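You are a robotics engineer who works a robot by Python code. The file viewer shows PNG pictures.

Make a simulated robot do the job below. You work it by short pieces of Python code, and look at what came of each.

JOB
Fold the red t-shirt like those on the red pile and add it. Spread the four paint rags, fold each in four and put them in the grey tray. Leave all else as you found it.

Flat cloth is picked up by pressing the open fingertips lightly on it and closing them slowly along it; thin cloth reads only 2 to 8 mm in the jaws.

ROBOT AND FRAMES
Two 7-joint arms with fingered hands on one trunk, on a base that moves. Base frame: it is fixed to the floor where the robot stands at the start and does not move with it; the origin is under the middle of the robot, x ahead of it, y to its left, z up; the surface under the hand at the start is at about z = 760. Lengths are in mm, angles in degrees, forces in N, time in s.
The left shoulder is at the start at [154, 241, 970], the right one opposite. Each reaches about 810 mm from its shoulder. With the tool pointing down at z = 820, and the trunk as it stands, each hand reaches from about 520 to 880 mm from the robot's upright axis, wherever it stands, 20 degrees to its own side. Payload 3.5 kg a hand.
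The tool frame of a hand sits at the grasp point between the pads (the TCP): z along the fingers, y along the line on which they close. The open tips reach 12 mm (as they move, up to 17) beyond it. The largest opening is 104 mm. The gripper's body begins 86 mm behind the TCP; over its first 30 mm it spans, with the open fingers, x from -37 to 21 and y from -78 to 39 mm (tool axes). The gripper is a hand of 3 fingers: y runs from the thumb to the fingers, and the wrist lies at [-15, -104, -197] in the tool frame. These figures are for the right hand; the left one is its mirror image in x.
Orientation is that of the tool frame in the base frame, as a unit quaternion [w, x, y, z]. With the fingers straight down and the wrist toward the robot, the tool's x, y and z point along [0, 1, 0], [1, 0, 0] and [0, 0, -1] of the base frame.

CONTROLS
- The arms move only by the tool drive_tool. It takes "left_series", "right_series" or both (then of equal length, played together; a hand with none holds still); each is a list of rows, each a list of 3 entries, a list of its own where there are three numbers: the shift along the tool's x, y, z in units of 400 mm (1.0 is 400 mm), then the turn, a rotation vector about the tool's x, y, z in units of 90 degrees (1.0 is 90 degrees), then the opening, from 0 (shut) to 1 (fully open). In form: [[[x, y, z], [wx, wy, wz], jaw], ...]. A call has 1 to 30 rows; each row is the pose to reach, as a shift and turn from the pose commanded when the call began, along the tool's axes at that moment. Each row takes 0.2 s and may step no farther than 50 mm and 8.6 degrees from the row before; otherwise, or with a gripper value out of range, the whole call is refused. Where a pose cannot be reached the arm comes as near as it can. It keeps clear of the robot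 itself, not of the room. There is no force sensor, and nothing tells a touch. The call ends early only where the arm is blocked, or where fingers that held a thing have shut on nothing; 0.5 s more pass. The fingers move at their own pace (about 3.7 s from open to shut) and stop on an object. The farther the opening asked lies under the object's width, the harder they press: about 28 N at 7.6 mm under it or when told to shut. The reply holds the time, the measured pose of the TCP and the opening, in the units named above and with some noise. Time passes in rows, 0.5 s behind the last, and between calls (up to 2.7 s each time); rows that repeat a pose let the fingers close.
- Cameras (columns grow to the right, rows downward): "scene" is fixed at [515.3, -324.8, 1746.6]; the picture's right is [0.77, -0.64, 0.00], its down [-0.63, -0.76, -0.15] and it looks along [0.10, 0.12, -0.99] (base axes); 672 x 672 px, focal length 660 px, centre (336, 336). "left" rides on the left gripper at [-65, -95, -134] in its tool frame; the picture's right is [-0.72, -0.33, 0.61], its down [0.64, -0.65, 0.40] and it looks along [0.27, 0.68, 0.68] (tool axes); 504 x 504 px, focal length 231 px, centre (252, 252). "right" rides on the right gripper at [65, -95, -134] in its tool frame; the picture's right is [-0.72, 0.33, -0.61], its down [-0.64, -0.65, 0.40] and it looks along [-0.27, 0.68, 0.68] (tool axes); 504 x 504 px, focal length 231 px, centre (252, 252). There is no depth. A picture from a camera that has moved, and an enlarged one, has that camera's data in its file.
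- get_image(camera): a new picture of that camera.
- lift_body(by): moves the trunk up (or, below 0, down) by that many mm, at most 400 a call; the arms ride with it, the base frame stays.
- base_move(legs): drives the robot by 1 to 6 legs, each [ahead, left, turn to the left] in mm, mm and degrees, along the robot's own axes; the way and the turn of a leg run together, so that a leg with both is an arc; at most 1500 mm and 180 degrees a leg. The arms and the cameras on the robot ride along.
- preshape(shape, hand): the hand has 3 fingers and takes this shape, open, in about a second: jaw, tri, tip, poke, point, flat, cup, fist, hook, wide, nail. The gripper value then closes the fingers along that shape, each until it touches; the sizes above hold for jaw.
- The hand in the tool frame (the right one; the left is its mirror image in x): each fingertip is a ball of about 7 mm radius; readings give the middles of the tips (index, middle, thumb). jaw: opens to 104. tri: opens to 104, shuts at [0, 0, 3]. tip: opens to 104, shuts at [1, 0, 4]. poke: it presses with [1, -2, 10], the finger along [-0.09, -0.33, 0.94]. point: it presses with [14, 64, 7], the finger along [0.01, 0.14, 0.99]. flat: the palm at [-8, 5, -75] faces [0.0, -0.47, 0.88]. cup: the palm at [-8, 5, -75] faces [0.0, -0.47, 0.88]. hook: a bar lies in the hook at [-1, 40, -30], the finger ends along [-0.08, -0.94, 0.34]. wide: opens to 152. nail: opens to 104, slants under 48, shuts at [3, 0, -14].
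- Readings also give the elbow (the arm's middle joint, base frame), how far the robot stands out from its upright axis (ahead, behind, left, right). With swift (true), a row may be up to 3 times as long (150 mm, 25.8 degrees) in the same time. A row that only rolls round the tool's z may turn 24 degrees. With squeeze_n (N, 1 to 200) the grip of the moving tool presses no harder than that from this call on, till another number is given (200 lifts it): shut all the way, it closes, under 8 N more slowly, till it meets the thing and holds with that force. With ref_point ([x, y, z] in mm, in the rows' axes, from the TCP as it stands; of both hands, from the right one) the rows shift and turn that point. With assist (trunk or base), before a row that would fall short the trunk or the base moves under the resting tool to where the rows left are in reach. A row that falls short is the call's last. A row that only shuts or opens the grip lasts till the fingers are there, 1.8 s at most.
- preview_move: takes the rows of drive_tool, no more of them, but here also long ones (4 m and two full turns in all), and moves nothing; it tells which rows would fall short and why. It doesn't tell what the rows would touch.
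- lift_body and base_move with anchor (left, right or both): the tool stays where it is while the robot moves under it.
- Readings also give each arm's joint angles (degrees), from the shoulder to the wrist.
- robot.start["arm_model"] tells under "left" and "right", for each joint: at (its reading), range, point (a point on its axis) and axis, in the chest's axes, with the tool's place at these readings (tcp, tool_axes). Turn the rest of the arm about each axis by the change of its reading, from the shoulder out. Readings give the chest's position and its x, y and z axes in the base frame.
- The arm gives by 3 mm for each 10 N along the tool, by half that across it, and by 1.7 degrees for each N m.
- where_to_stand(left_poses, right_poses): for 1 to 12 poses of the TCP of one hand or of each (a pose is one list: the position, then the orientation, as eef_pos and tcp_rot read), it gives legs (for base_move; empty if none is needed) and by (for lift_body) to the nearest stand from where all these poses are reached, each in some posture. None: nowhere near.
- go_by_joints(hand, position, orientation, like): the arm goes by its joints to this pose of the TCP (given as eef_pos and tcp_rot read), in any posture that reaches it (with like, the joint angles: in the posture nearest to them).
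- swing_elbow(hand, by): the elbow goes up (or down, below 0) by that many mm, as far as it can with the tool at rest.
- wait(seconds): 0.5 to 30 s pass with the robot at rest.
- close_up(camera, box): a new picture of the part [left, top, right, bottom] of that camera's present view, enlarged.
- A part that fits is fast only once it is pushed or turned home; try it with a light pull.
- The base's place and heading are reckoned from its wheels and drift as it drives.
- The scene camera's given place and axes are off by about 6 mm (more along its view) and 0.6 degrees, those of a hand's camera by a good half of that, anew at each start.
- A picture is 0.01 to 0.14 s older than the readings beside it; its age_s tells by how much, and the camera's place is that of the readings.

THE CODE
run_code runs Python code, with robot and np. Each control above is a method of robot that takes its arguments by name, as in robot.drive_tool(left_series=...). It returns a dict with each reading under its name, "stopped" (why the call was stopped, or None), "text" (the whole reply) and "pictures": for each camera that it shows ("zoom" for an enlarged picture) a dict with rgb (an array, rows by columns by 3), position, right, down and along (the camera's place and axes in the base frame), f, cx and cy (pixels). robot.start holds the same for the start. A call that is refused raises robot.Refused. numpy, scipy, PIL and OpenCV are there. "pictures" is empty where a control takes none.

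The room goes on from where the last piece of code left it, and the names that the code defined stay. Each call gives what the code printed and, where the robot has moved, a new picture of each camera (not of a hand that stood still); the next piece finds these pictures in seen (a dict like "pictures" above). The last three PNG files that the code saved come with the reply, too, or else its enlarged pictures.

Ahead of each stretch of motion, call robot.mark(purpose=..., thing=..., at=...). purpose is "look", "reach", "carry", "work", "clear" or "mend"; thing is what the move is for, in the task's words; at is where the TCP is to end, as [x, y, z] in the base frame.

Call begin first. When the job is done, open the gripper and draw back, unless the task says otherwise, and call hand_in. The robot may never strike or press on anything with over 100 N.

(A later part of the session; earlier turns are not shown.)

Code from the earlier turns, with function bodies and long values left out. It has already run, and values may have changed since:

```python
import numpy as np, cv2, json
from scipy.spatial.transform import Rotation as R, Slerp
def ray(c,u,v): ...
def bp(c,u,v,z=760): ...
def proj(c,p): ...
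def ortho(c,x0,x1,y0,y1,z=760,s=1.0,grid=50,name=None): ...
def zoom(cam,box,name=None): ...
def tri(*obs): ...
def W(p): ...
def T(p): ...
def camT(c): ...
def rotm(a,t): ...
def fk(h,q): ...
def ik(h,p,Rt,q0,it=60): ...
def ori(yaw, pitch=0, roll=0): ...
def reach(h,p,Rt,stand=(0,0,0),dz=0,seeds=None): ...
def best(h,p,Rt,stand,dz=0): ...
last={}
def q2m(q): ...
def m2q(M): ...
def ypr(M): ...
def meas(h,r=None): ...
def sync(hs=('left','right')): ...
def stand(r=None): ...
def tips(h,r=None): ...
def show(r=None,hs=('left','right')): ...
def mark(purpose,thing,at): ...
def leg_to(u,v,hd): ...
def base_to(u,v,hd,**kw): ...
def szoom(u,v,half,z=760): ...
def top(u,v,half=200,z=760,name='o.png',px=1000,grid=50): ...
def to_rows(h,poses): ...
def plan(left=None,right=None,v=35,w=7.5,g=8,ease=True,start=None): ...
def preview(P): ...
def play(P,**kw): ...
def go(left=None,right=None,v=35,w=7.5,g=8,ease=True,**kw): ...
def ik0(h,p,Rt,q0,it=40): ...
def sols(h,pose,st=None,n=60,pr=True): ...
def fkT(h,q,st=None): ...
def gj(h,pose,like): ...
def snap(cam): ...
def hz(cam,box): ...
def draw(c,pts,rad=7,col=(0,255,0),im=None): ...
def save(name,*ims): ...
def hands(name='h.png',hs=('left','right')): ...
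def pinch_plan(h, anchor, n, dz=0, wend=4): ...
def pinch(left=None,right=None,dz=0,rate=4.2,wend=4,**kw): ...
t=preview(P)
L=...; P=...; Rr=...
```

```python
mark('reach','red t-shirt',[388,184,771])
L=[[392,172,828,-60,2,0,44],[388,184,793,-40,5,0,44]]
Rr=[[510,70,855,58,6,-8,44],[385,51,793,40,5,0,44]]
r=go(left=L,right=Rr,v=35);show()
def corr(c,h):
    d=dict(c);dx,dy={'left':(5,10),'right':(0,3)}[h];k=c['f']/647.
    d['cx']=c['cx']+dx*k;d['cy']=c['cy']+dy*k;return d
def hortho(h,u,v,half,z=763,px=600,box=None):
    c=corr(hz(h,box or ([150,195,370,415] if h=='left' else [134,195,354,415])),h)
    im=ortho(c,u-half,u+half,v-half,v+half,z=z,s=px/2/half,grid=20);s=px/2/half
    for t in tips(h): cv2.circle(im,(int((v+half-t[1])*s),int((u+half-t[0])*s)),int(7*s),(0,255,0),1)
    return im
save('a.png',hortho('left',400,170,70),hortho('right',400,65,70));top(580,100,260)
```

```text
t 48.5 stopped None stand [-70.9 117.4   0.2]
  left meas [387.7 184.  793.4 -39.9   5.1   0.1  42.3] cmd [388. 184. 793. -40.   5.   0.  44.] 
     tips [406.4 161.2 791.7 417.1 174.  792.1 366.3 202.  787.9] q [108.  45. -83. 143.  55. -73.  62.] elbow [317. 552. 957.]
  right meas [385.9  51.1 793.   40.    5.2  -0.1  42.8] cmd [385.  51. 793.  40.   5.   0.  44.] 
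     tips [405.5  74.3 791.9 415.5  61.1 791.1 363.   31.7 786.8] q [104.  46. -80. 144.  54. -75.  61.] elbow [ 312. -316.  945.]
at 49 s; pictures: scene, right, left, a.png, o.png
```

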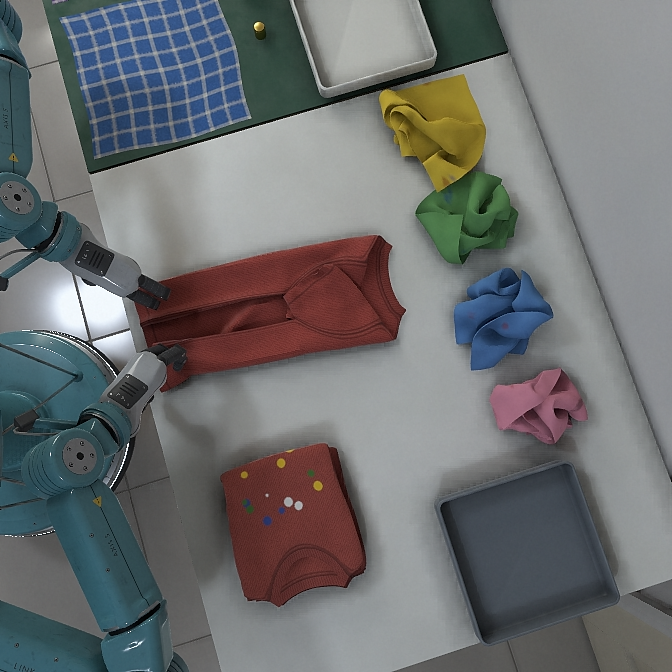

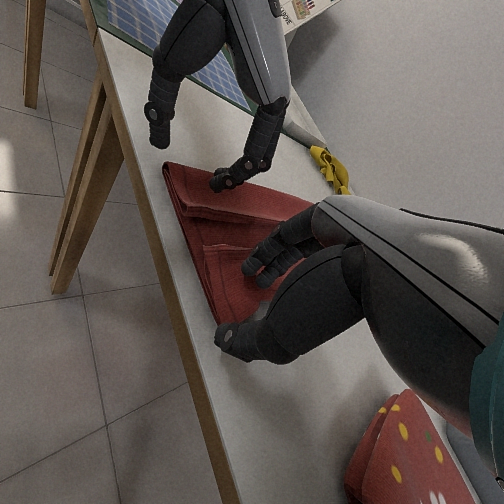

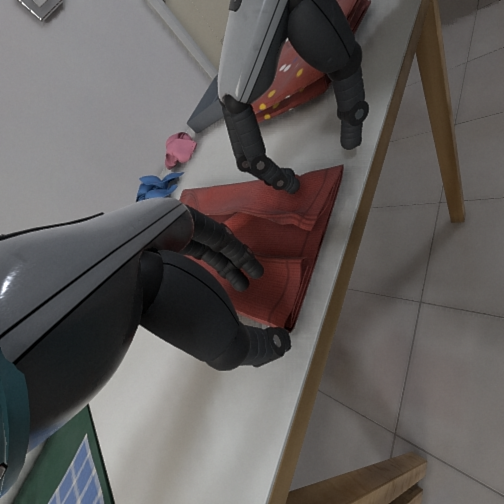

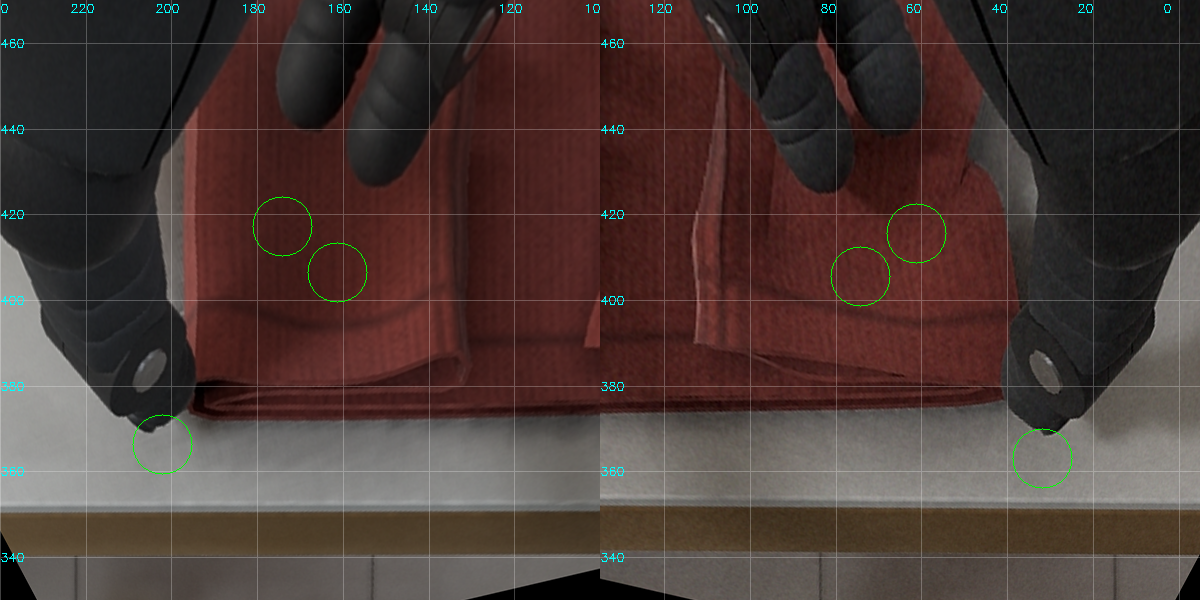

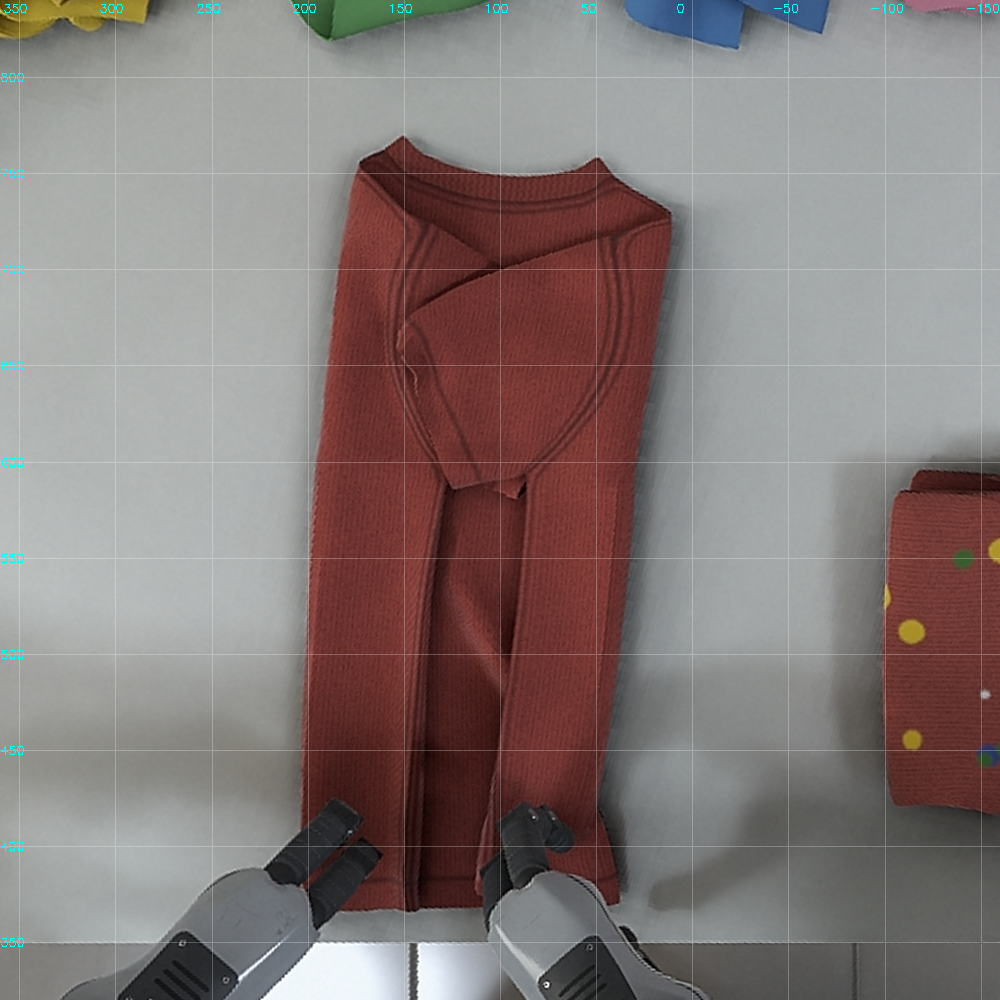

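```python
r=go(left=[[388,181,772,-40,5,0,44]],right=[[389,53,772,40,5,0,44]],v=8);show()
r=pinch(left=1,right=1,squeeze_n=12);show();print(r['left_fingertips'],r['right_fingertips']);hands()
```

```text
t 49.6 stopped None stand [-71.  117.4   0.2]
  left meas [387.9 180.6 775.1 -40.    5.1   0.1  42.8] cmd [388. 181. 772. -40.   5.   0.  44.] 
     tips [406.5 157.7 773.4 417.2 170.6 773.8 365.5 200.9 769.6] q [105.  44. -85. 143.  50. -73.  63.] elbow [318. 549. 943.]
  right meas [388.6  53.  774.8  40.1   5.3  -0.1  43. ] cmd [389.  53. 772.  40.   5.   0.  44.] 
     tips [408.1  76.2 773.8 418.2  63.  772.9 365.7  33.6 768.6] q [101.  45. -82. 143.  50. -74.  60.] elbow [ 312. -315.  932.]
t 52.8 stopped None stand [-70.9 117.4   0.2]
  left meas [402.6 168.1 774.6 -39.9   5.1   0.1  10.3] cmd [403.3 168.2 773.7 -40.    5.    0.    0. ] 
     tips [406.3 158.9 772.  416.9 170.8 773.5 397.6 171.1 772.5] q [106.  41. -86. 139.  50. -72.  63.] elbow [327. 537. 946.]
  right meas [404.   65.8 774.6  40.1   5.2  -0.1   7.4] cmd [404.3  65.8 773.7  40.    5.    0.    0. ] 
     tips [406.5  75.3 772.3 418.4  63.6 773.  398.5  63.3 773.6] q [103.  42. -83. 139.  50. -73.  60.] elbow [ 323. -303.  935.]
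[[-4.7, 8.4, 3.4], [11.2, 9.1, 1.9], [-0.9, -6.0, 1.6]] [[5.7, 7.8, 3.0], [-10.9, 9.4, 2.5], [1.6, -5.9, 0.5]]
at 53 s; pictures: scene, right, left, h.png
```

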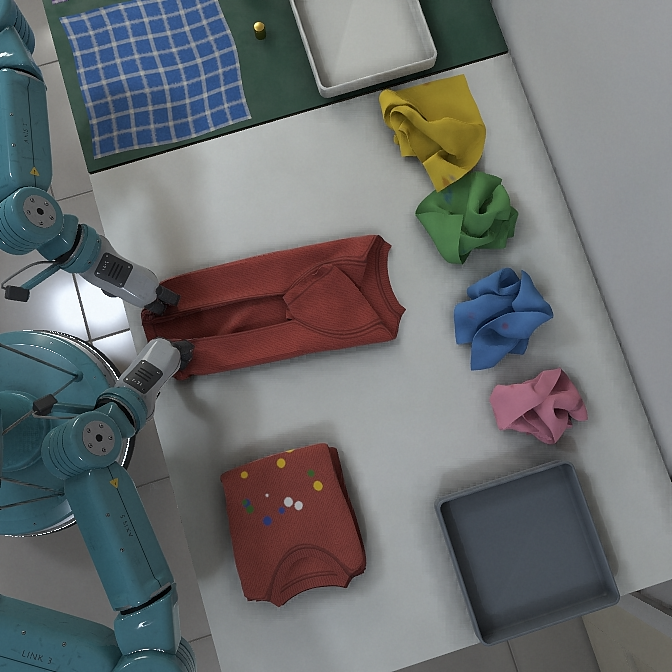

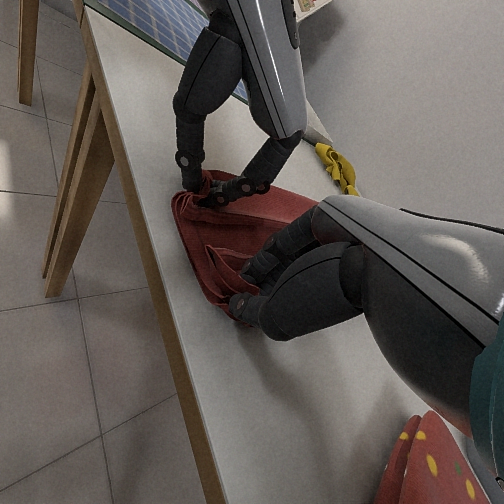

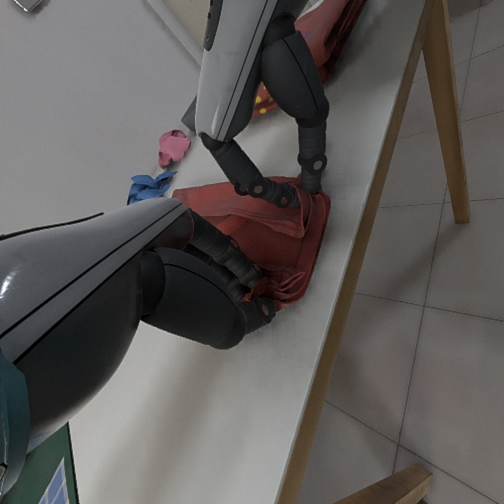

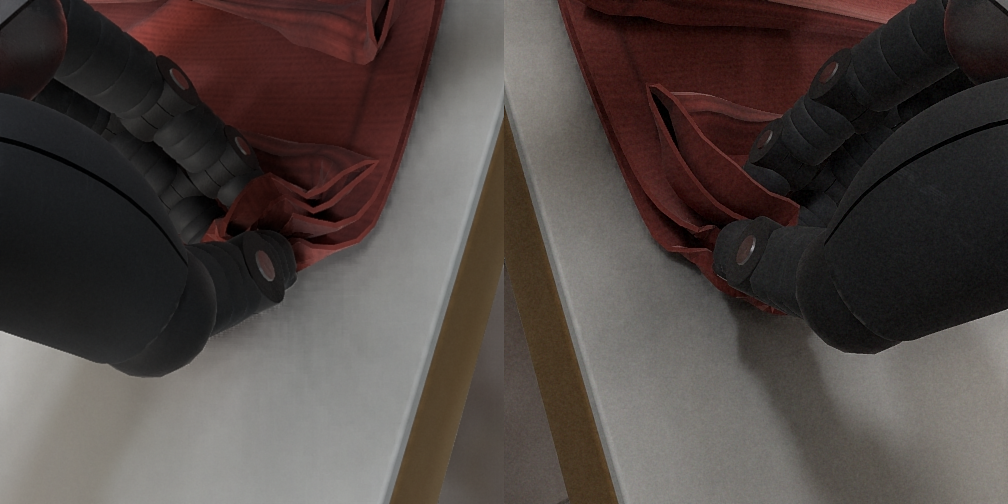

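```python
def pair(u,v,z,d,ang,yw,pt,g,rl=0):
    a=np.radians(ang);n=np.array([-np.sin(a),np.cos(a)])*d/2
    return [u+n[0],v+n[1],z,ang-yw,pt,rl,g],[u-n[0],v-n[1],z,ang+yw,pt,-rl,g]
def pairs(ks):
    p=[pair(*k) for k in ks];return [a for a,b in p],[b for a,b in p]
L,Rr=pairs([(438,116,832,114,-1,38,2,0),(500,113,888,118,-3,35,0,0),(562,110,908,118,-4,33,0,0),(630,103,885,118,-6,31,0,0),(690,96,838,118,-7,30,0,0),(724,91,802,118,-8,30,0,0)])
P=plan(left=L,right=Rr,v=22);t=preview(P);print(t)
if 'short' not in t:
    mark('work','red t-shirt',Rr[-1]);r=play(P);show();hands();top(640,100,180)
```

```text
left hand would fall short: row 20, 21 (row 20: the arm is stretched; short by 3.0 mm and 0.0 degrees; the last pose is in reach with the trunk moved by -50.0 mm; with assist the robot looks for a place from which the rows are in reach)
left fingertips at the last pose, as now bent (base frame): [[733.0, -155.0, 799.0], [748.0, -148.0, 800.0], [729.0, -140.0, 801.0]]
right fingertips at the last pose, as now bent (base frame): [[681.0, -240.0, 799.0], [682.0, -257.0, 799.0], [667.0, -245.0, 801.0]]
at 53 s; pictures: scene
```

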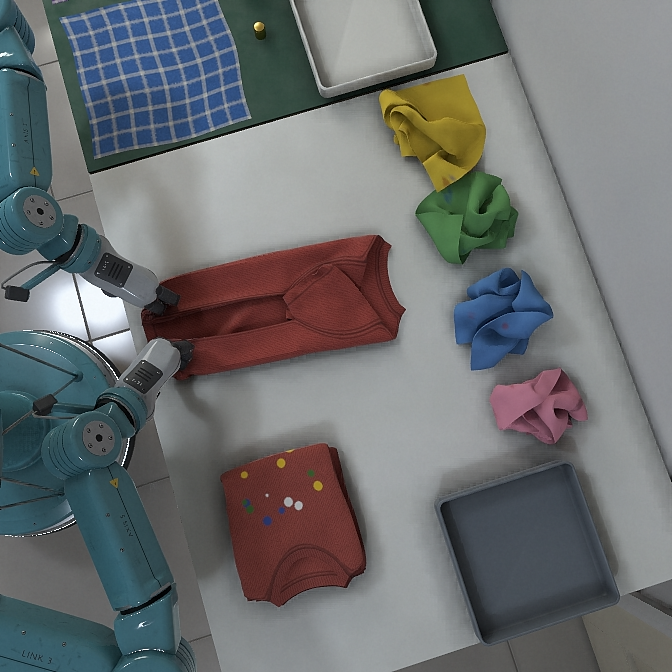

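```python
L,Rr=pairs([(438,116,832,114,-1,38,2,0),(500,113,888,118,-3,35,0,0),(562,110,908,118,-4,33,0,0),(630,103,885,118,-6,31,2,0),(690,96,838,118,-7,30,5,0),(724,91,802,118,-8,29,7,0)])
P=plan(left=L,right=Rr,v=22);t=preview(P);print(t)
if 'short' not in t:
    mark('work','red t-shirt',Rr[-1]);r=play(P);show();hands();top(640,100,180)
```

```text
every row is in reach
left fingertips at the last pose, as now bent (base frame): [[734.0, -155.0, 800.0], [748.0, -147.0, 801.0], [729.0, -140.0, 800.0]]
right fingertips at the last pose, as now bent (base frame): [[681.0, -240.0, 800.0], [682.0, -257.0, 800.0], [667.0, -245.0, 800.0]]
t 57.6 stopped None stand [-71.  117.4   0.2]
  left meas [732.2 149.4 801.8 -36.8   7.1   0.1  10.3] cmd [732.2 149.4 802.  -37.    7.    0.    0. ] 
     tips [735.4 139.  800.  746.1 151.2 800.  727.  152.1 799.5] q [109.   4. -75.  36.  82. -52.  -8.] elbow [385. 354. 963.]
  right meas [715.8  32.3 801.9  20.9   7.    0.1   6.2] cmd [715.8  32.6 802.   21.    7.    0.    0. ] 
     tips [721.3  40.5 799.9 727.7  25.3 800.  709.8  31.8 800.7] q [108.  19. -78.  61.  64. -56.  25.] elbow [ 377. -190.  955.]
at 60 s; pictures: scene, right, left, h.png, o.png
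```

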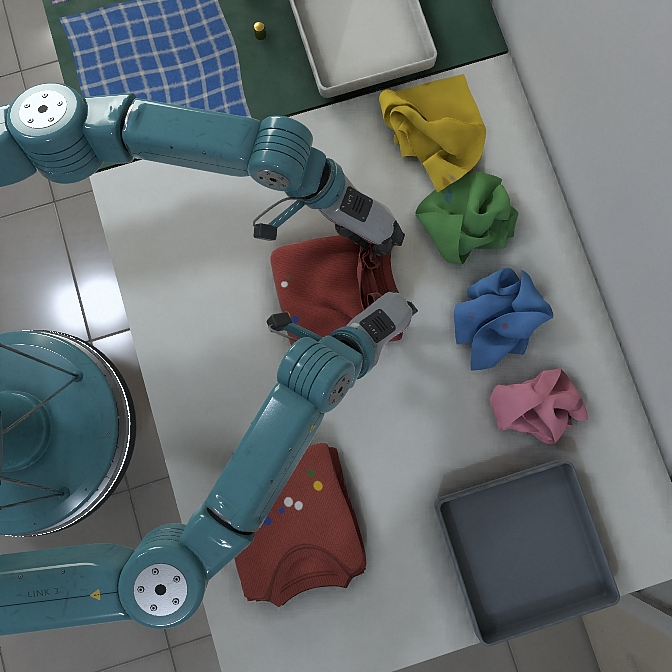

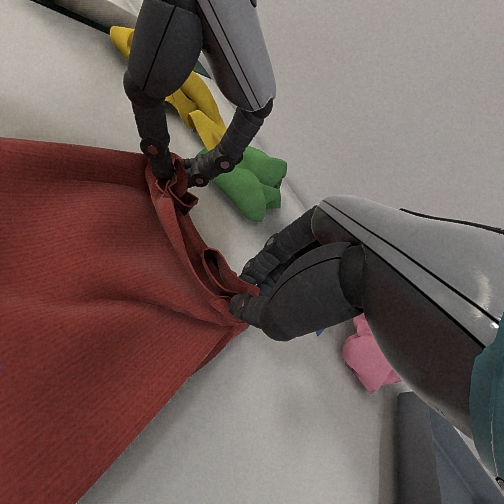

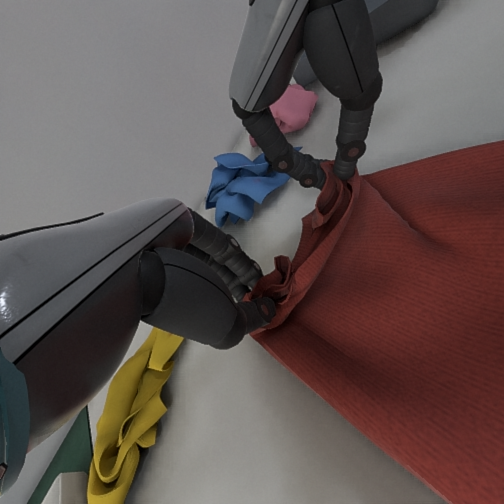

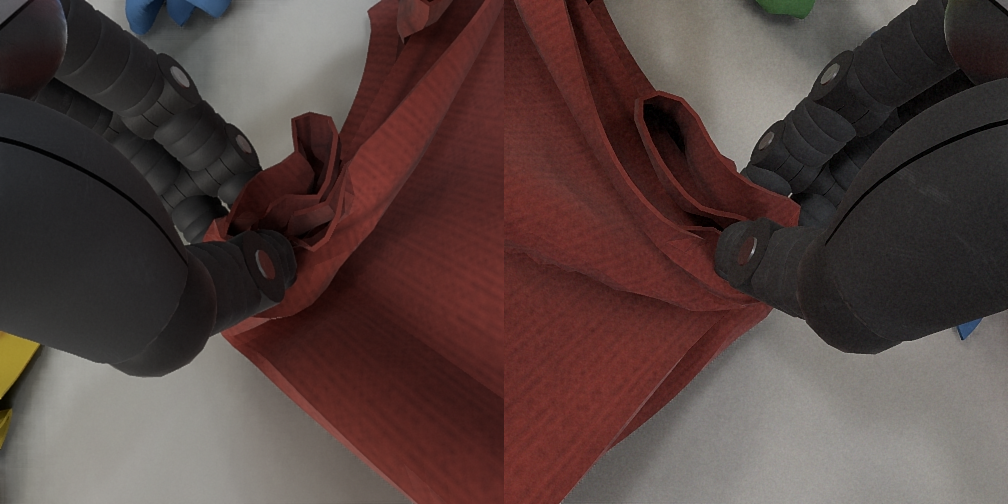

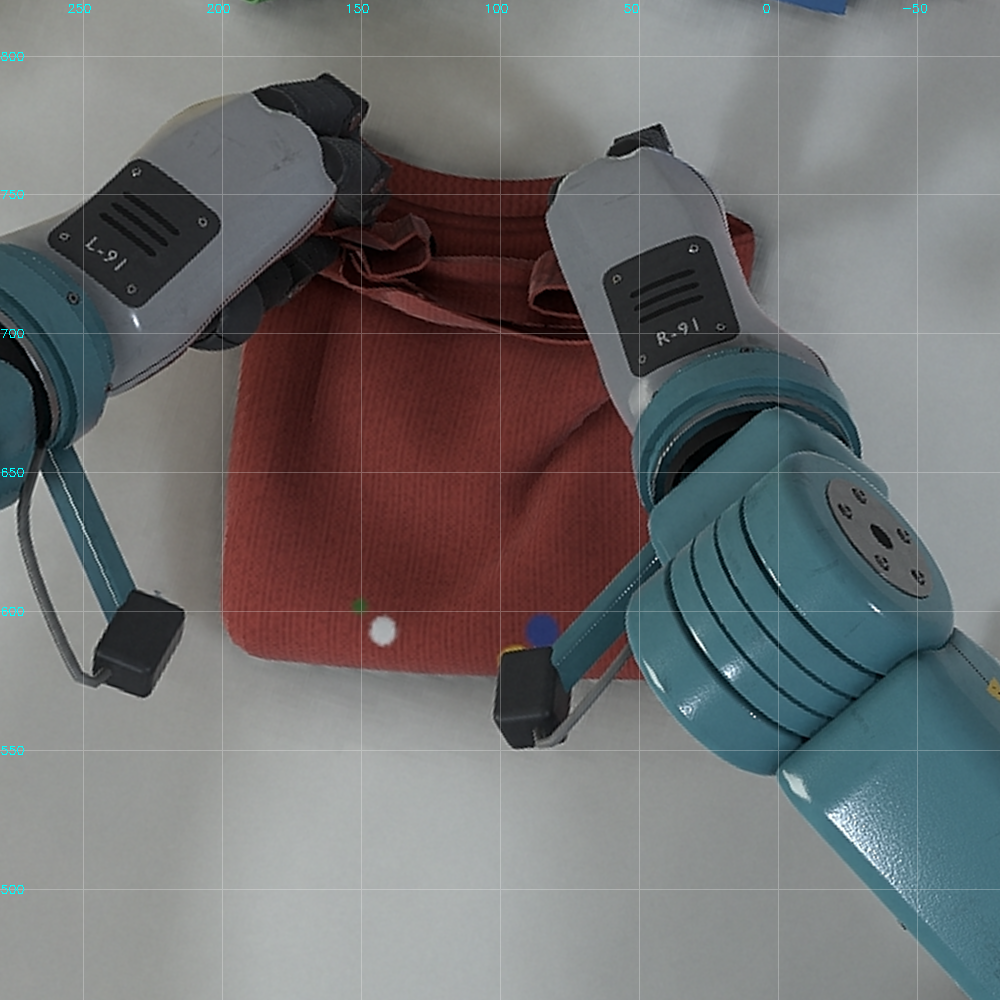

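```python
L,Rr=pairs([(712,92,793,120,-8,29,7,0)])
mark('work','red t-shirt',Rr[-1]);r=go(left=L,right=Rr,v=8)
L,Rr=pairs([(724,91,794,116,-8,27,10,26),(758,86,797,112,-8,27,19,30),(770,85,835,125,-8,27,24,34)])
P=plan(left=L,right=Rr,v=14,g=5);t=preview(P);print(t)
if 'short' not in t:
    mark('clear','red t-shirt',Rr[-1]);r=play(P);show();top(660,100,150)
```

```text
every row is in reach
left fingertips at the last pose, as now bent (base frame): [[775.0, -176.0, 836.0], [789.0, -168.0, 836.0], [772.0, -161.0, 832.0]]
right fingertips at the last pose, as now bent (base frame): [[720.0, -267.0, 836.0], [719.0, -284.0, 835.0], [706.0, -271.0, 832.0]]
t 65.4 stopped None stand [-71.  117.4   0.2]
  left meas [778.9 147.6 835.7 -35.1  24.    0.2  32.7] cmd [778.7 146.9 835.  -35.   24.    0.   34. ] 
     tips [794.5 129.1 842.6 805.  143.4 842.2 761.7 158.9 822.8] q [106.   6. -69.  36.  81. -37. -13.] elbow [384. 364. 950.]
  right meas [761.8  23.  835.2  19.   23.9  -0.1  31.7] cmd [761.3  23.1 835.   19.   24.    0.   34. ] 
     tips [781.4  36.5 841.3 787.6  20.6 841.4 741.4  14.9 822.4] q [106.  22. -78.  64.  51. -41.  34.] elbow [ 372. -207.  948.]
at 65 s; pictures: scene, right, left, o.png
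```

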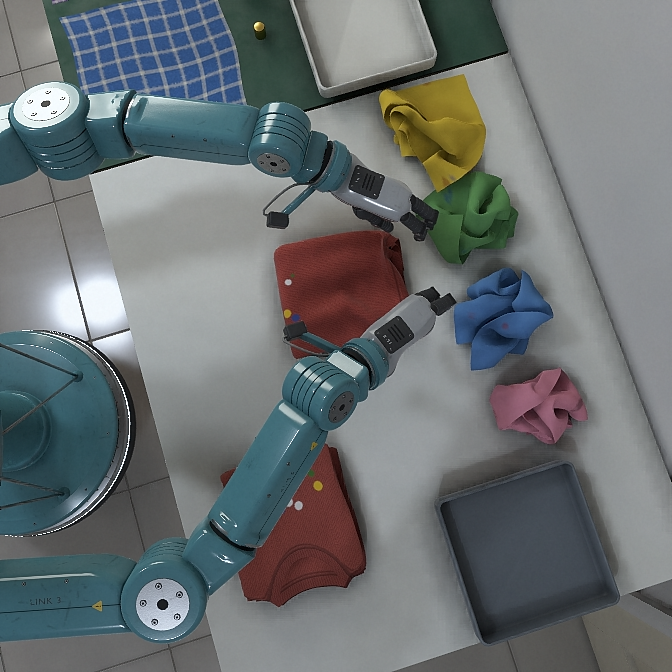

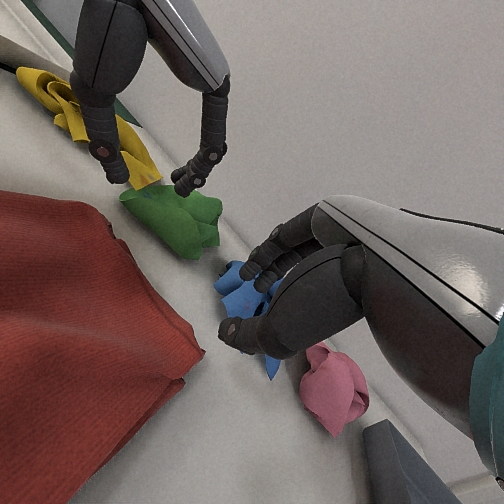

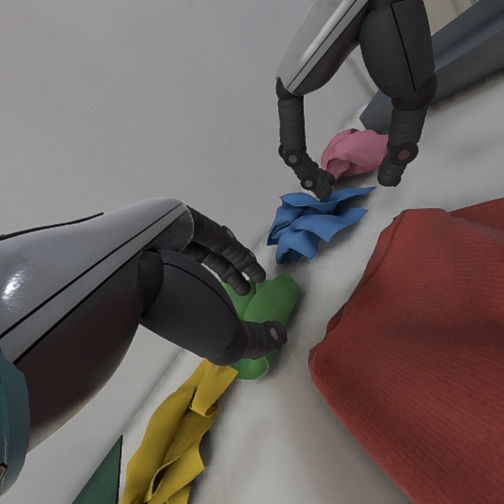

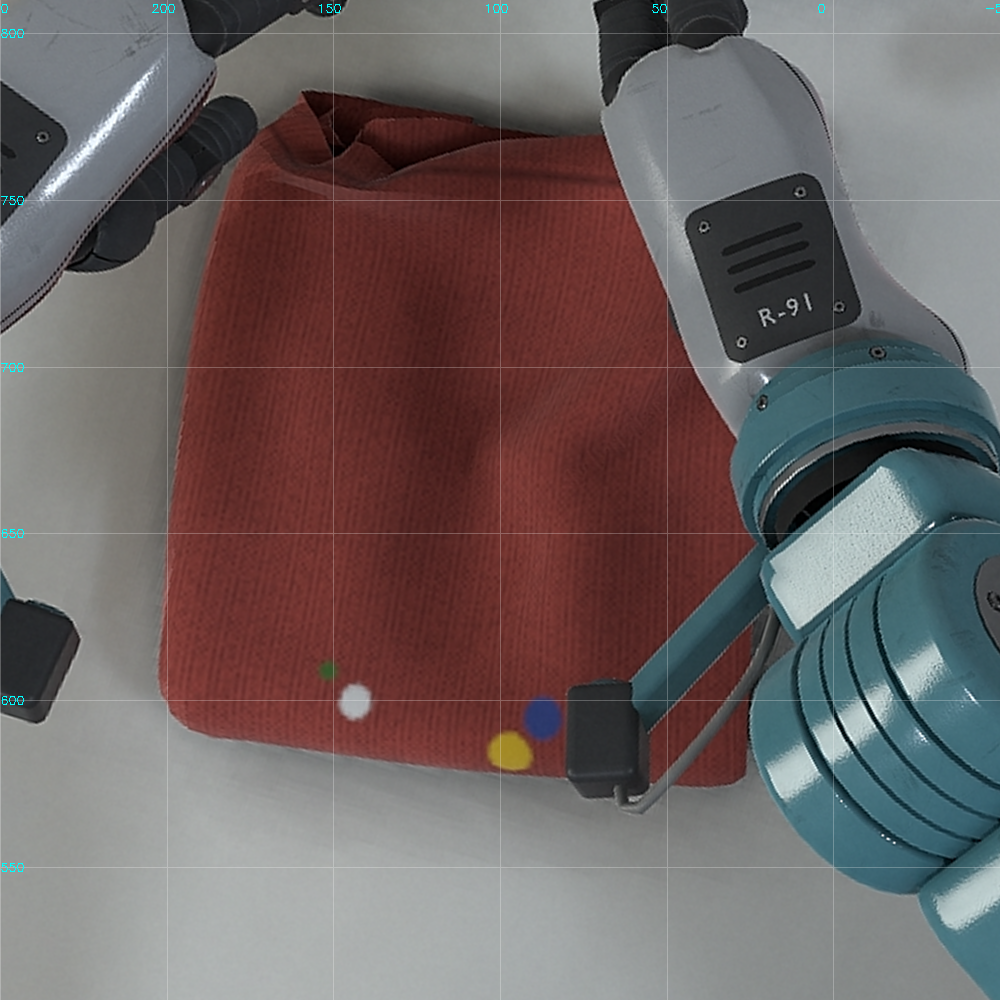

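```python
def segd(a,b,c,d):
    t=np.linspace(0,1,12)[:,None];return np.linalg.norm((a+(b-a)*t)[:,None]-(c+(d-c)*t)[None],axis=2).min()
def body(h,q,st):
    p,e,el,wr=fkT(h,q,st);Rm=ori(*e);sx=1 if h=='right' else -1
    cam=p+Rm@[65*sx,-95,-134];palm=p+Rm@[-8*sx,-15,-100];kn=p+Rm@[-2*sx,35,-50];th=p+Rm@[0,-45,-55]
    return [(el,wr,45),(wr,palm,36),(palm,kn,20),(kn,p,14),(palm,th,22),(th,p,11),(cam,cam,28)]
def clear(ql,qr,st):
    return min(segd(a,b,c,d)-r1-r2 for a,b,r1 in body('left',ql,st) for c,d,r2 in body('right',qr,st))
def track(L,Rr,st,ql=None,qr=None,pr=False):
    ql=ql if ql is not None else [108,25,-78,90,75,-65,30];qr=qr if qr is not None else [108,25,-78,90,75,-65,0]
    we,wm,wc=0,99,999
    for l,r_ in zip(L,Rr):
        ql,e1,m1=reach('left',l[:3],ori(*l[3:6]),st,0,ql);qr,e2,m2=reach('right',r_[:3],ori(*r_[3:6]),st,0,qr)
        c=clear(ql,qr,st);we=max(we,e1,e2);wm=min(wm,m1,m2);wc=min(wc,c)
        if pr: print(np.round(l[:6]),ql.round(),round(e1),'|',qr.round(),round(e2),'clear',round(c))
    return round(we),round(wm),round(wc)
print(clear(last['r']['left_joint angles'],last['r']['right_joint angles'],stand()))
L,Rr=pairs([(503,-310,1010,120,90,28,10,0),(503,-215,915,120,90,28,5,0),(503,-120,830,120,90,28,0,0),(503,-85,835,120,90,28,10,0)])
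for st in[(-70,-200,0),(-20,-200,0),(-20,-300,0),(0,-400,0),(-40,-300,15),(0,-400,15),(-40,-400,25),(0,-500,25),(0,-550,35),(50,-650,45)]:
    print(st,track(L,Rr,st))
```

```text
78.53608007808948
(-70, -200, 0) (136, 2, -38)
(-20, -200, 0) (106, 2, 22)
(-20, -300, 0) (99, 2, 3)
(0, -400, 0) (156, 2, 14)
(-40, -300, 15) (93, 2, 38)
(0, -400, 15) (14, 2, 38)
(-40, -400, 25) (36, 2, 38)
(0, -500, 25) (23, 5, 31)
(0, -550, 35) (14, 9, 38)
(50, -650, 45) (19, 4, 35)
at 65 s; pictures: none, as the robot has not moved
```

```python
def lean(p,ax,ang):
    p=list(p);M=R.from_rotvec(np.array(ax,float)*np.radians(ang)).as_matrix()@ori(*p[3:6]);e=ypr(M)
    e[0]+=360*round((p[3]-e[0])/360);p[3:6]=e;return p
def laypath(pt,ln,yw=28):
    L,Rr=pairs([(503,-310,1010,120,90,yw,pt,0),(503,-215,915,120,90,yw,pt/2,0),(503,-120,830,120,90,yw,0,0),(503,-85,835,120,90,yw,5,0)])
    return [lean(p,[0,-1,0],ln) for p in L],[lean(p,[0,-1,0],ln) for p in Rr]
for st in[(0,-200,0),(20,-280,0),(20,-300,10),(20,-350,15),(20,-400,20),(30,-480,25)]:
    print(st,[track(*laypath(pt,ln),st) for pt,ln in((10,0),(10,15),(25,10),(0,15))])
track(*laypath(10,10),(20,-350,15),pr=True)
```

```text
(0, -200, 0) [(97, 2, 18), (79, 2, 17), (141, 2, 10), (39, 2, 16)]
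(20, -280, 0) [(40, 2, 31), (46, 2, 31), (79, 2, 36), (37, 2, 31)]
(20, -300, 10) [(30, 2, 38), (33, 2, 44), (76, 2, 32), (22, 2, 39)]
(20, -350, 15) [(20, 2, 38), (21, 2, 40), (56, 2, 39), (0, 3, 40)]
(20, -400, 20) [(4, 2, 38), (2, 2, 40), (48, 2, 39), (0, 4, 40)]
(30, -480, 25) [(0, 4, 38), (0, 4, 40), (22, 2, 39), (0, 6, 40)]
[ 443. -310. 1010.   64.   15.   -9.] [ 168.  -17.  -91.   87.  110. -113.  143.] 19 | [122.  36. -59.  88. 122. -89. -41.] 0 clear 55
[ 443. -215.  915.   63.   10.   -9.] [ 160.   -1.  -99.  117.  105. -103.  157.] 0 | [116.  24. -68.  89. 109. -79. -38.] 0 clear 49
[ 443. -120.  830.   62.    5.   -9.] [ 147.   17. -109.  135.   87.  -98.  161.] 0 | [111.   6. -76.  74.  98. -72. -39.] 0 clear 39
[443. -85. 835.  63.  10.  -9.] [ 148.   21. -112.  138.   83. -101.  161.] 0 | [110.   1. -73.  66.  99. -71. -44.] 0 clear 49
at 65 s; pictures: none, as the robot has not moved
```

```python
L=[[680,172,845,-42,15,0,44],[601,181,806,-45,10,0,44]]
Rr=[[670,30,845,18,15,0,44],[594,41,806,18,10,0,44]]
P=plan(left=L,right=Rr,v=35);t=preview(P);print(t)
if 'short' not in t:
    mark('reach','red t-shirt',Rr[-1]);r=play(P);show();print(clear(r['left_joint angles'],r['right_joint angles'],stand()))
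    save('a.png',hortho('left',610,160,70,z=773),hortho('right',610,55,70,z=773));top(660,100,150,z=775)
```

```text
every row is in reach
left fingertips at the last pose, as now bent (base frame): [[628.0, -89.0, 806.0], [644.0, -83.0, 806.0], [616.0, -43.0, 799.0]]
right fingertips at the last pose, as now bent (base frame): [[588.0, -187.0, 806.0], [587.0, -204.0, 806.0], [540.0, -190.0, 799.0]]
t 67.1 stopped None stand [-70.9 117.4   0.2]
  left meas [600.1 181.2 805.6 -44.9  10.    0.4  42.3] cmd [601. 181. 806. -45.  10.   0.  44.] 
     tips [617.1 155.8 805.9 629.3 168.7 806.3 580.3 203.  797.1] q [106.  35. -79.  94.  72. -52.  18.] elbow [345. 510. 947.]
  right meas [593.4  41.1 805.8  17.8  10.3   0.   41.9] cmd [594.  41. 806.  18.  10.   0.  44.] 
     tips [619.3  56.  806.8 624.6  39.1 806.8 565.6  32.1 797.1] q [106.  34. -80. 105.  48. -69.  58.] elbow [ 347. -267.  948.]
78.12194221854763
at 67 s; pictures: scene, right, left, a.png, o.png
```

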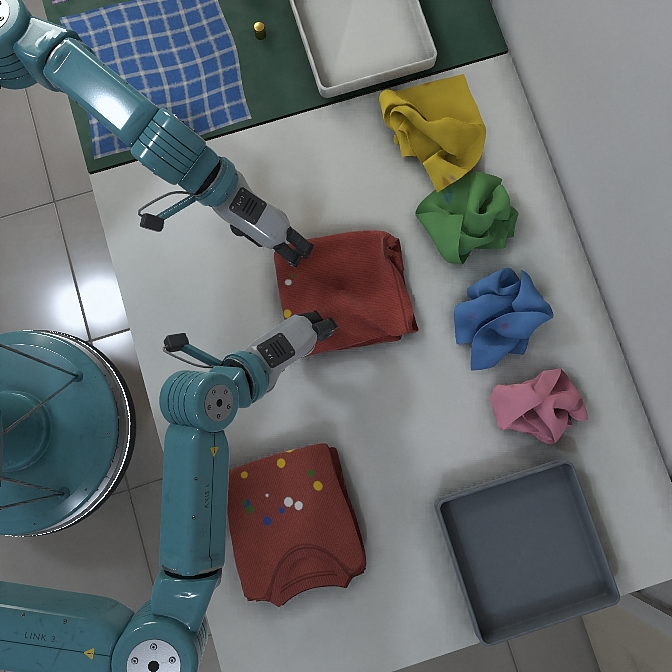

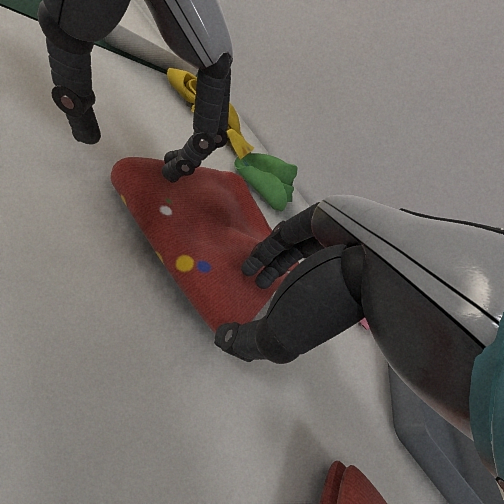

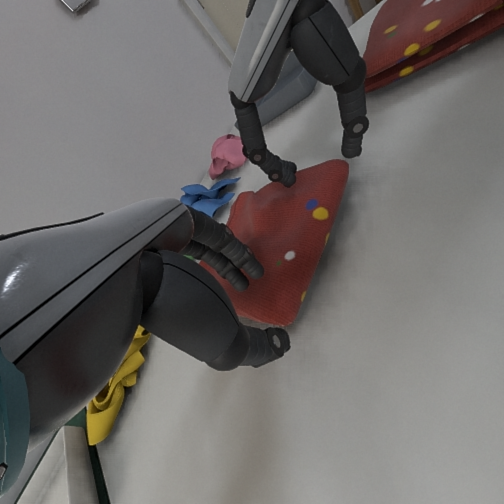

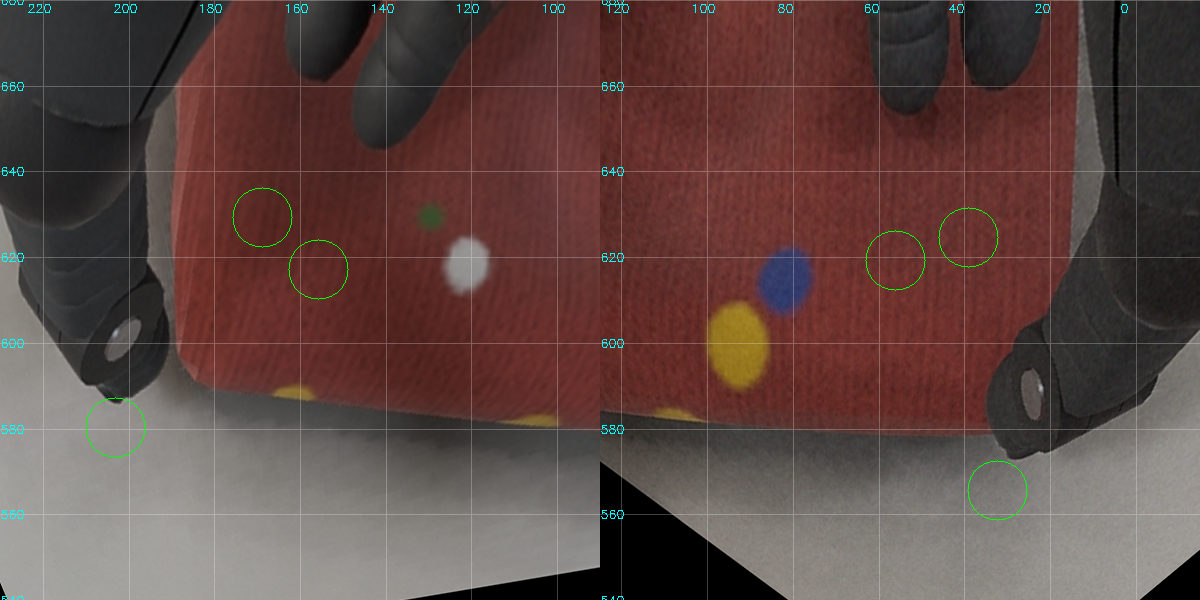

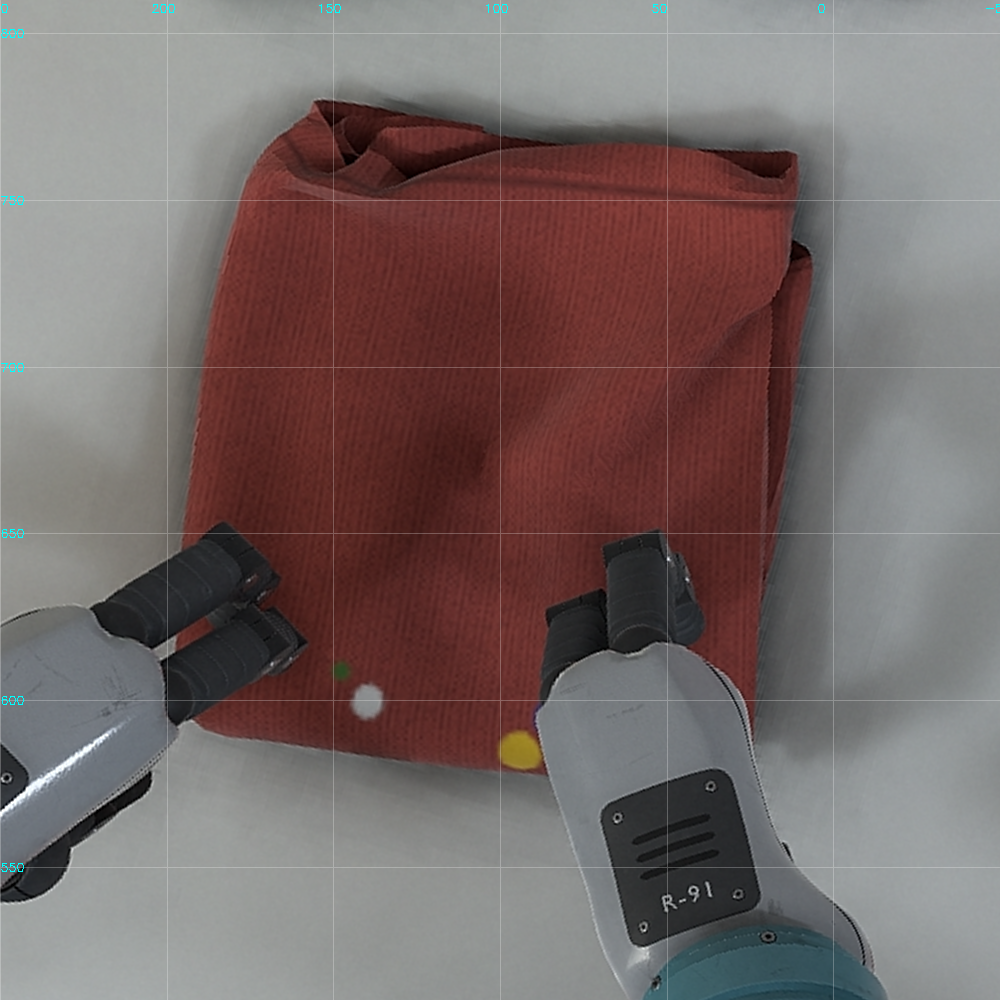

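```python
r=go(left=[[602,172,795,-43,10,0,44],[602,172,776,-43,10,0,44]],right=[[596,44,795,18,10,0,44],[596,44,776,18,10,0,44]],v=8);show()
r=pinch(left=1,right=1,dz=-2,wend=12,squeeze_n=14);show();print(r['left_fingertips'],r['right_fingertips']);hands();top(660,100,150,z=775)
```

```text
t 68.8 stopped None stand [-70.9 117.4   0.2]
  left meas [601.3 172.2 778.  -43.   10.    0.2  43. ] cmd [602. 172. 776. -43.  10.   0.  44.] 
     tips [619.1 147.3 778.3 630.9 160.6 778.7 581.6 192.3 770. ] q [103.  33. -80.  94.  66. -51.  22.] elbow [347. 502. 932.]
  right meas [595.8  44.  777.8  17.9  10.3   0.   43. ] cmd [596.  44. 776.  18.  10.   0.  44.] 
     tips [621.6  59.  778.8 626.9  42.1 778.8 569.   35.8 769.4] q [103.  33. -82. 104.  44. -67.  58.] elbow [ 347. -264.  932.]
t 71.8 stopped None stand [-70.9 117.4   0.2]
  left meas [613.1 161.7 778.3 -43.   10.    0.2  10.3] cmd [613.5 161.3 776.8 -43.   10.    0.    0. ] 
     tips [616.4 150.2 777.  629.1 161.3 777.6 606.9 166.8 776.2] q [103.  30. -80.  90.  67. -50.  20.] elbow [354. 488. 932.]
  right meas [610.4  48.7 778.3  17.9  10.3   0.   15.6] cmd [611.   48.9 776.8  18.   10.    0.    0. ] 
     tips [621.   57.9 776.4 626.3  42.5 777.9 603.2  48.4 776.9] q [103.  31. -81. 100.  45. -66.  56.] elbow [ 352. -254.  932.]
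[[-6.2, 9.9, 3.0], [10.6, 11.7, 2.8], [-0.5, -8.3, 0.7]] [[5.5, 12.4, 4.2], [-10.8, 13.0, 2.8], [1.9, -7.1, 0.1]]
at 72 s; pictures: scene, right, left, h.png, o.png
```

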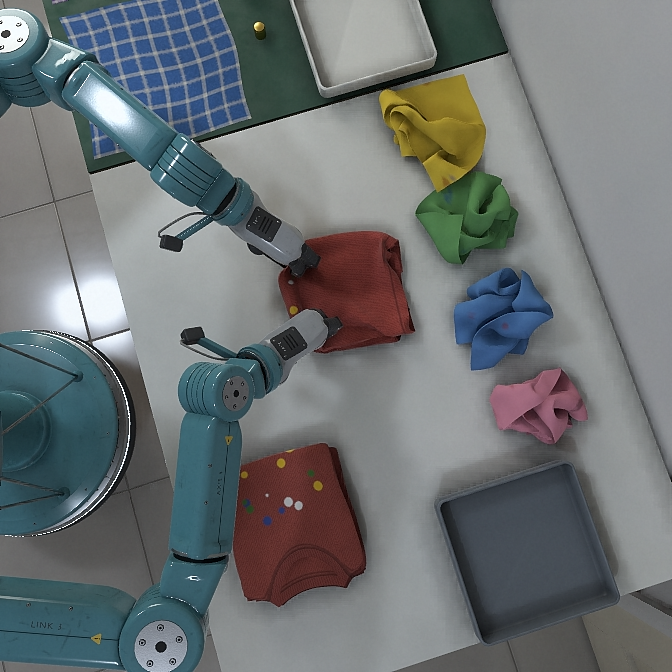

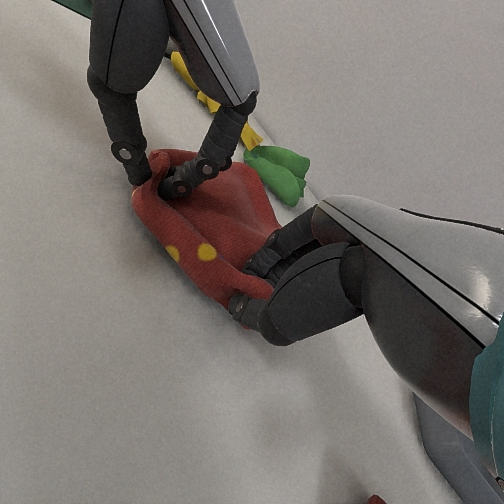

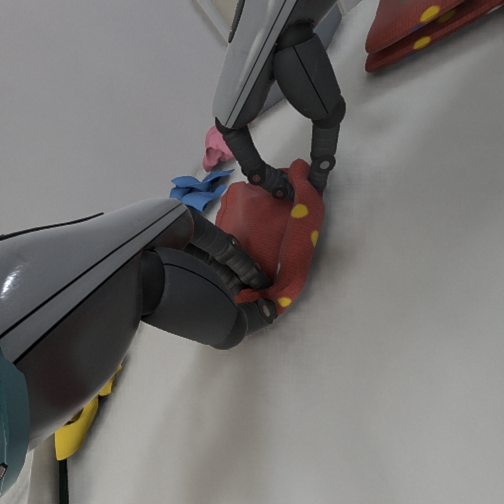

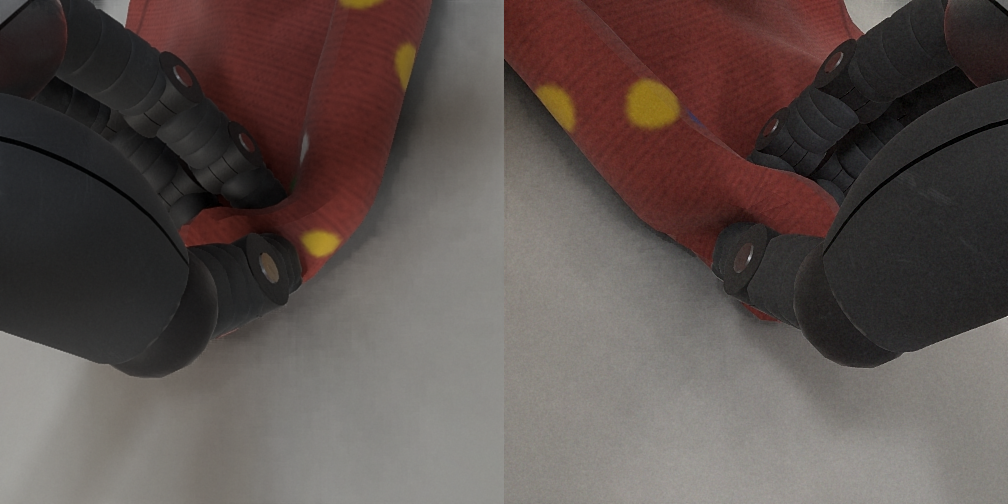

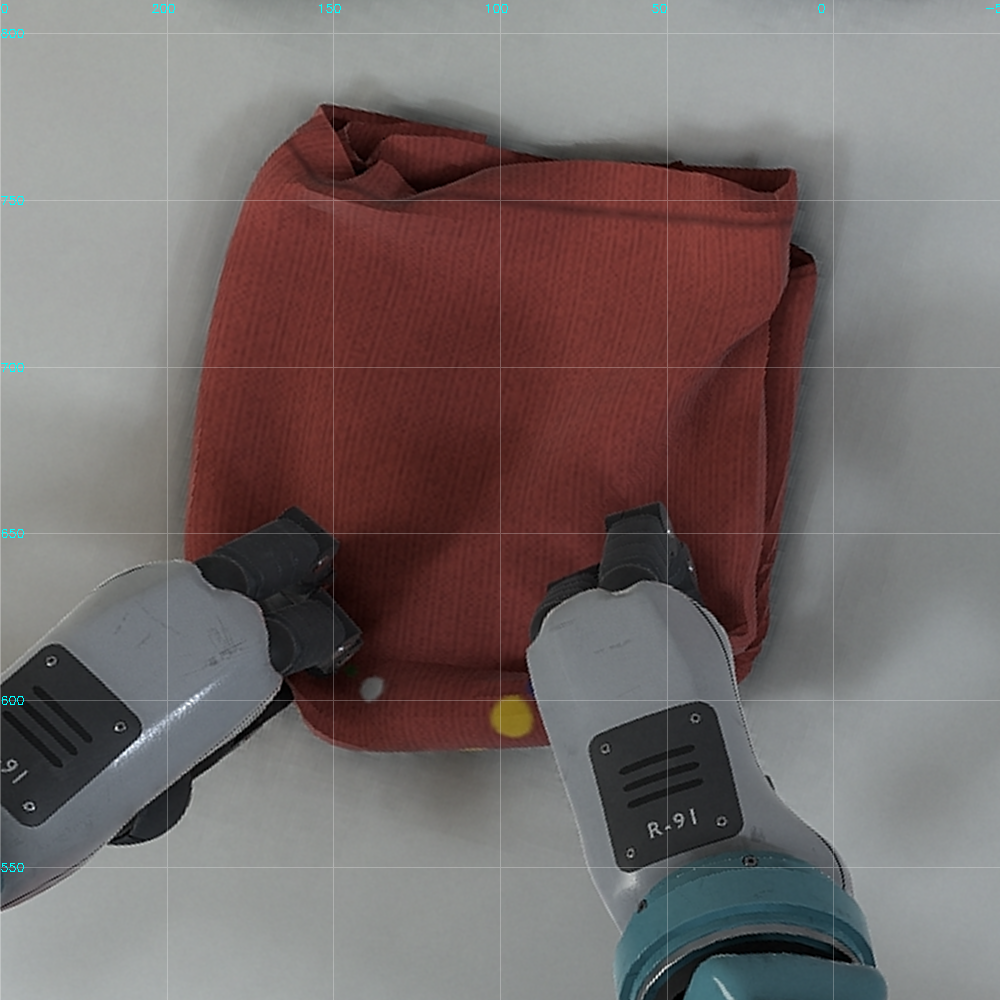

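```python
def pair2(u,v,z,d,ang,pt,g,yl=38,yr=23):
    a=np.radians(ang);n=np.array([-np.sin(a),np.cos(a)])*d/2
    return [u+n[0],v+n[1],z,ang-yl,pt,0,g],[u-n[0],v-n[1],z,ang+yr,pt,0,g]
def pairs2(ks):
    p=[pair2(*k) for k in ks];return [a for a,b in p],[b for a,b in p]
L,Rr=pairs2([(503,-320,1020,124,90,3,0),(503,-215,915,124,90,3,0),(503,-120,830,124,90,0,0),(503,-80,835,124,90,8,0)])
for st in[(0,-300,5),(0,-330,10),(0,-380,15),(-20,-380,15),(0,-430,20),(-20,-430,20),(0,-480,25),(30,-480,25)]:
    print(st,track(L,Rr,st))
```

```text
(0, -300, 5) (0, 2, 52)
(0, -330, 10) (0, 2, 52)
(0, -380, 15) (0, 4, 52)
(-20, -380, 15) (0, 5, 52)
(0, -430, 20) (0, 6, 52)
(-20, -430, 20) (10, 2, 52)
(0, -480, 25) (3, 4, 52)
(30, -480, 25) (0, 7, 52)
at 72 s; pictures: none, as the robot has not moved
```

```python
ST=(5,-400,17)
def rel2now(u,v,ang,st):
    s=stand();a=np.radians(s[2]-st[2]);d=np.array([u-st[0],v-st[1]])
    return s[0]+np.cos(a)*d[0]-np.sin(a)*d[1],s[1]+np.sin(a)*d[0]+np.cos(a)*d[1],ang+s[2]-st[2]
u_,v_,a_=rel2now(503,-315,90,ST);print(u_,v_,a_)
L,Rr=pairs2([(632,103,830,120,-5,8,0),(662,100,905,124,-5,5,0),(660,98,975,124,0,4,0),(560,80,1012,124,30,3,0),(u_,v_,1018,124,a_,3,0)])
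P=plan(left=L,right=Rr,v=22,w=4.5);t=preview(P);print(len(P['left']),t)
if 'short' not in t:
    mark('carry','red t-shirt',Rr[-1]);r=play(P);show()
```

```text
430.4023469697689 54.866029700372664 73.2
27 every row is in reach
left fingertips at the last pose, as now bent (base frame): [[381.0, -81.0, 1016.0], [380.0, -63.0, 1016.0], [363.0, -80.0, 1017.0]]
right fingertips at the last pose, as now bent (base frame): [[464.0, -142.0, 1016.0], [480.0, -146.0, 1017.0], [462.0, -161.0, 1018.0]]
t 77.7 stopped None stand [-70.9 117.4   0.2]
  left meas [ 371.2   72.2 1018.4   35.1    3.1    0.2    9.7] cmd [ 371.    72.8 1018.    35.2    3.     0.     0. ] 
     tips [ 382.5   72.2 1016.4  374.8   87.7 1015.7  365.4   68.7 1017.5] q [ 162.   -6.  -88.   88.  108. -112.  124.] elbow [ 272.  298. 1199.]
  right meas [ 489.5   36.5 1018.1   96.     3.    -0.    11.5] cmd [ 489.8   36.9 1018.    96.2    3.     0.     0. ] 
     tips [ 482.7   48.5 1014.6  499.3   48.4 1015.6  487.9   29.1 1017. ] q [120.  24. -53.  74. 113. -99. -32.] elbow [ 362. -223. 1028.]
at 78 s; pictures: scene, right, left
```

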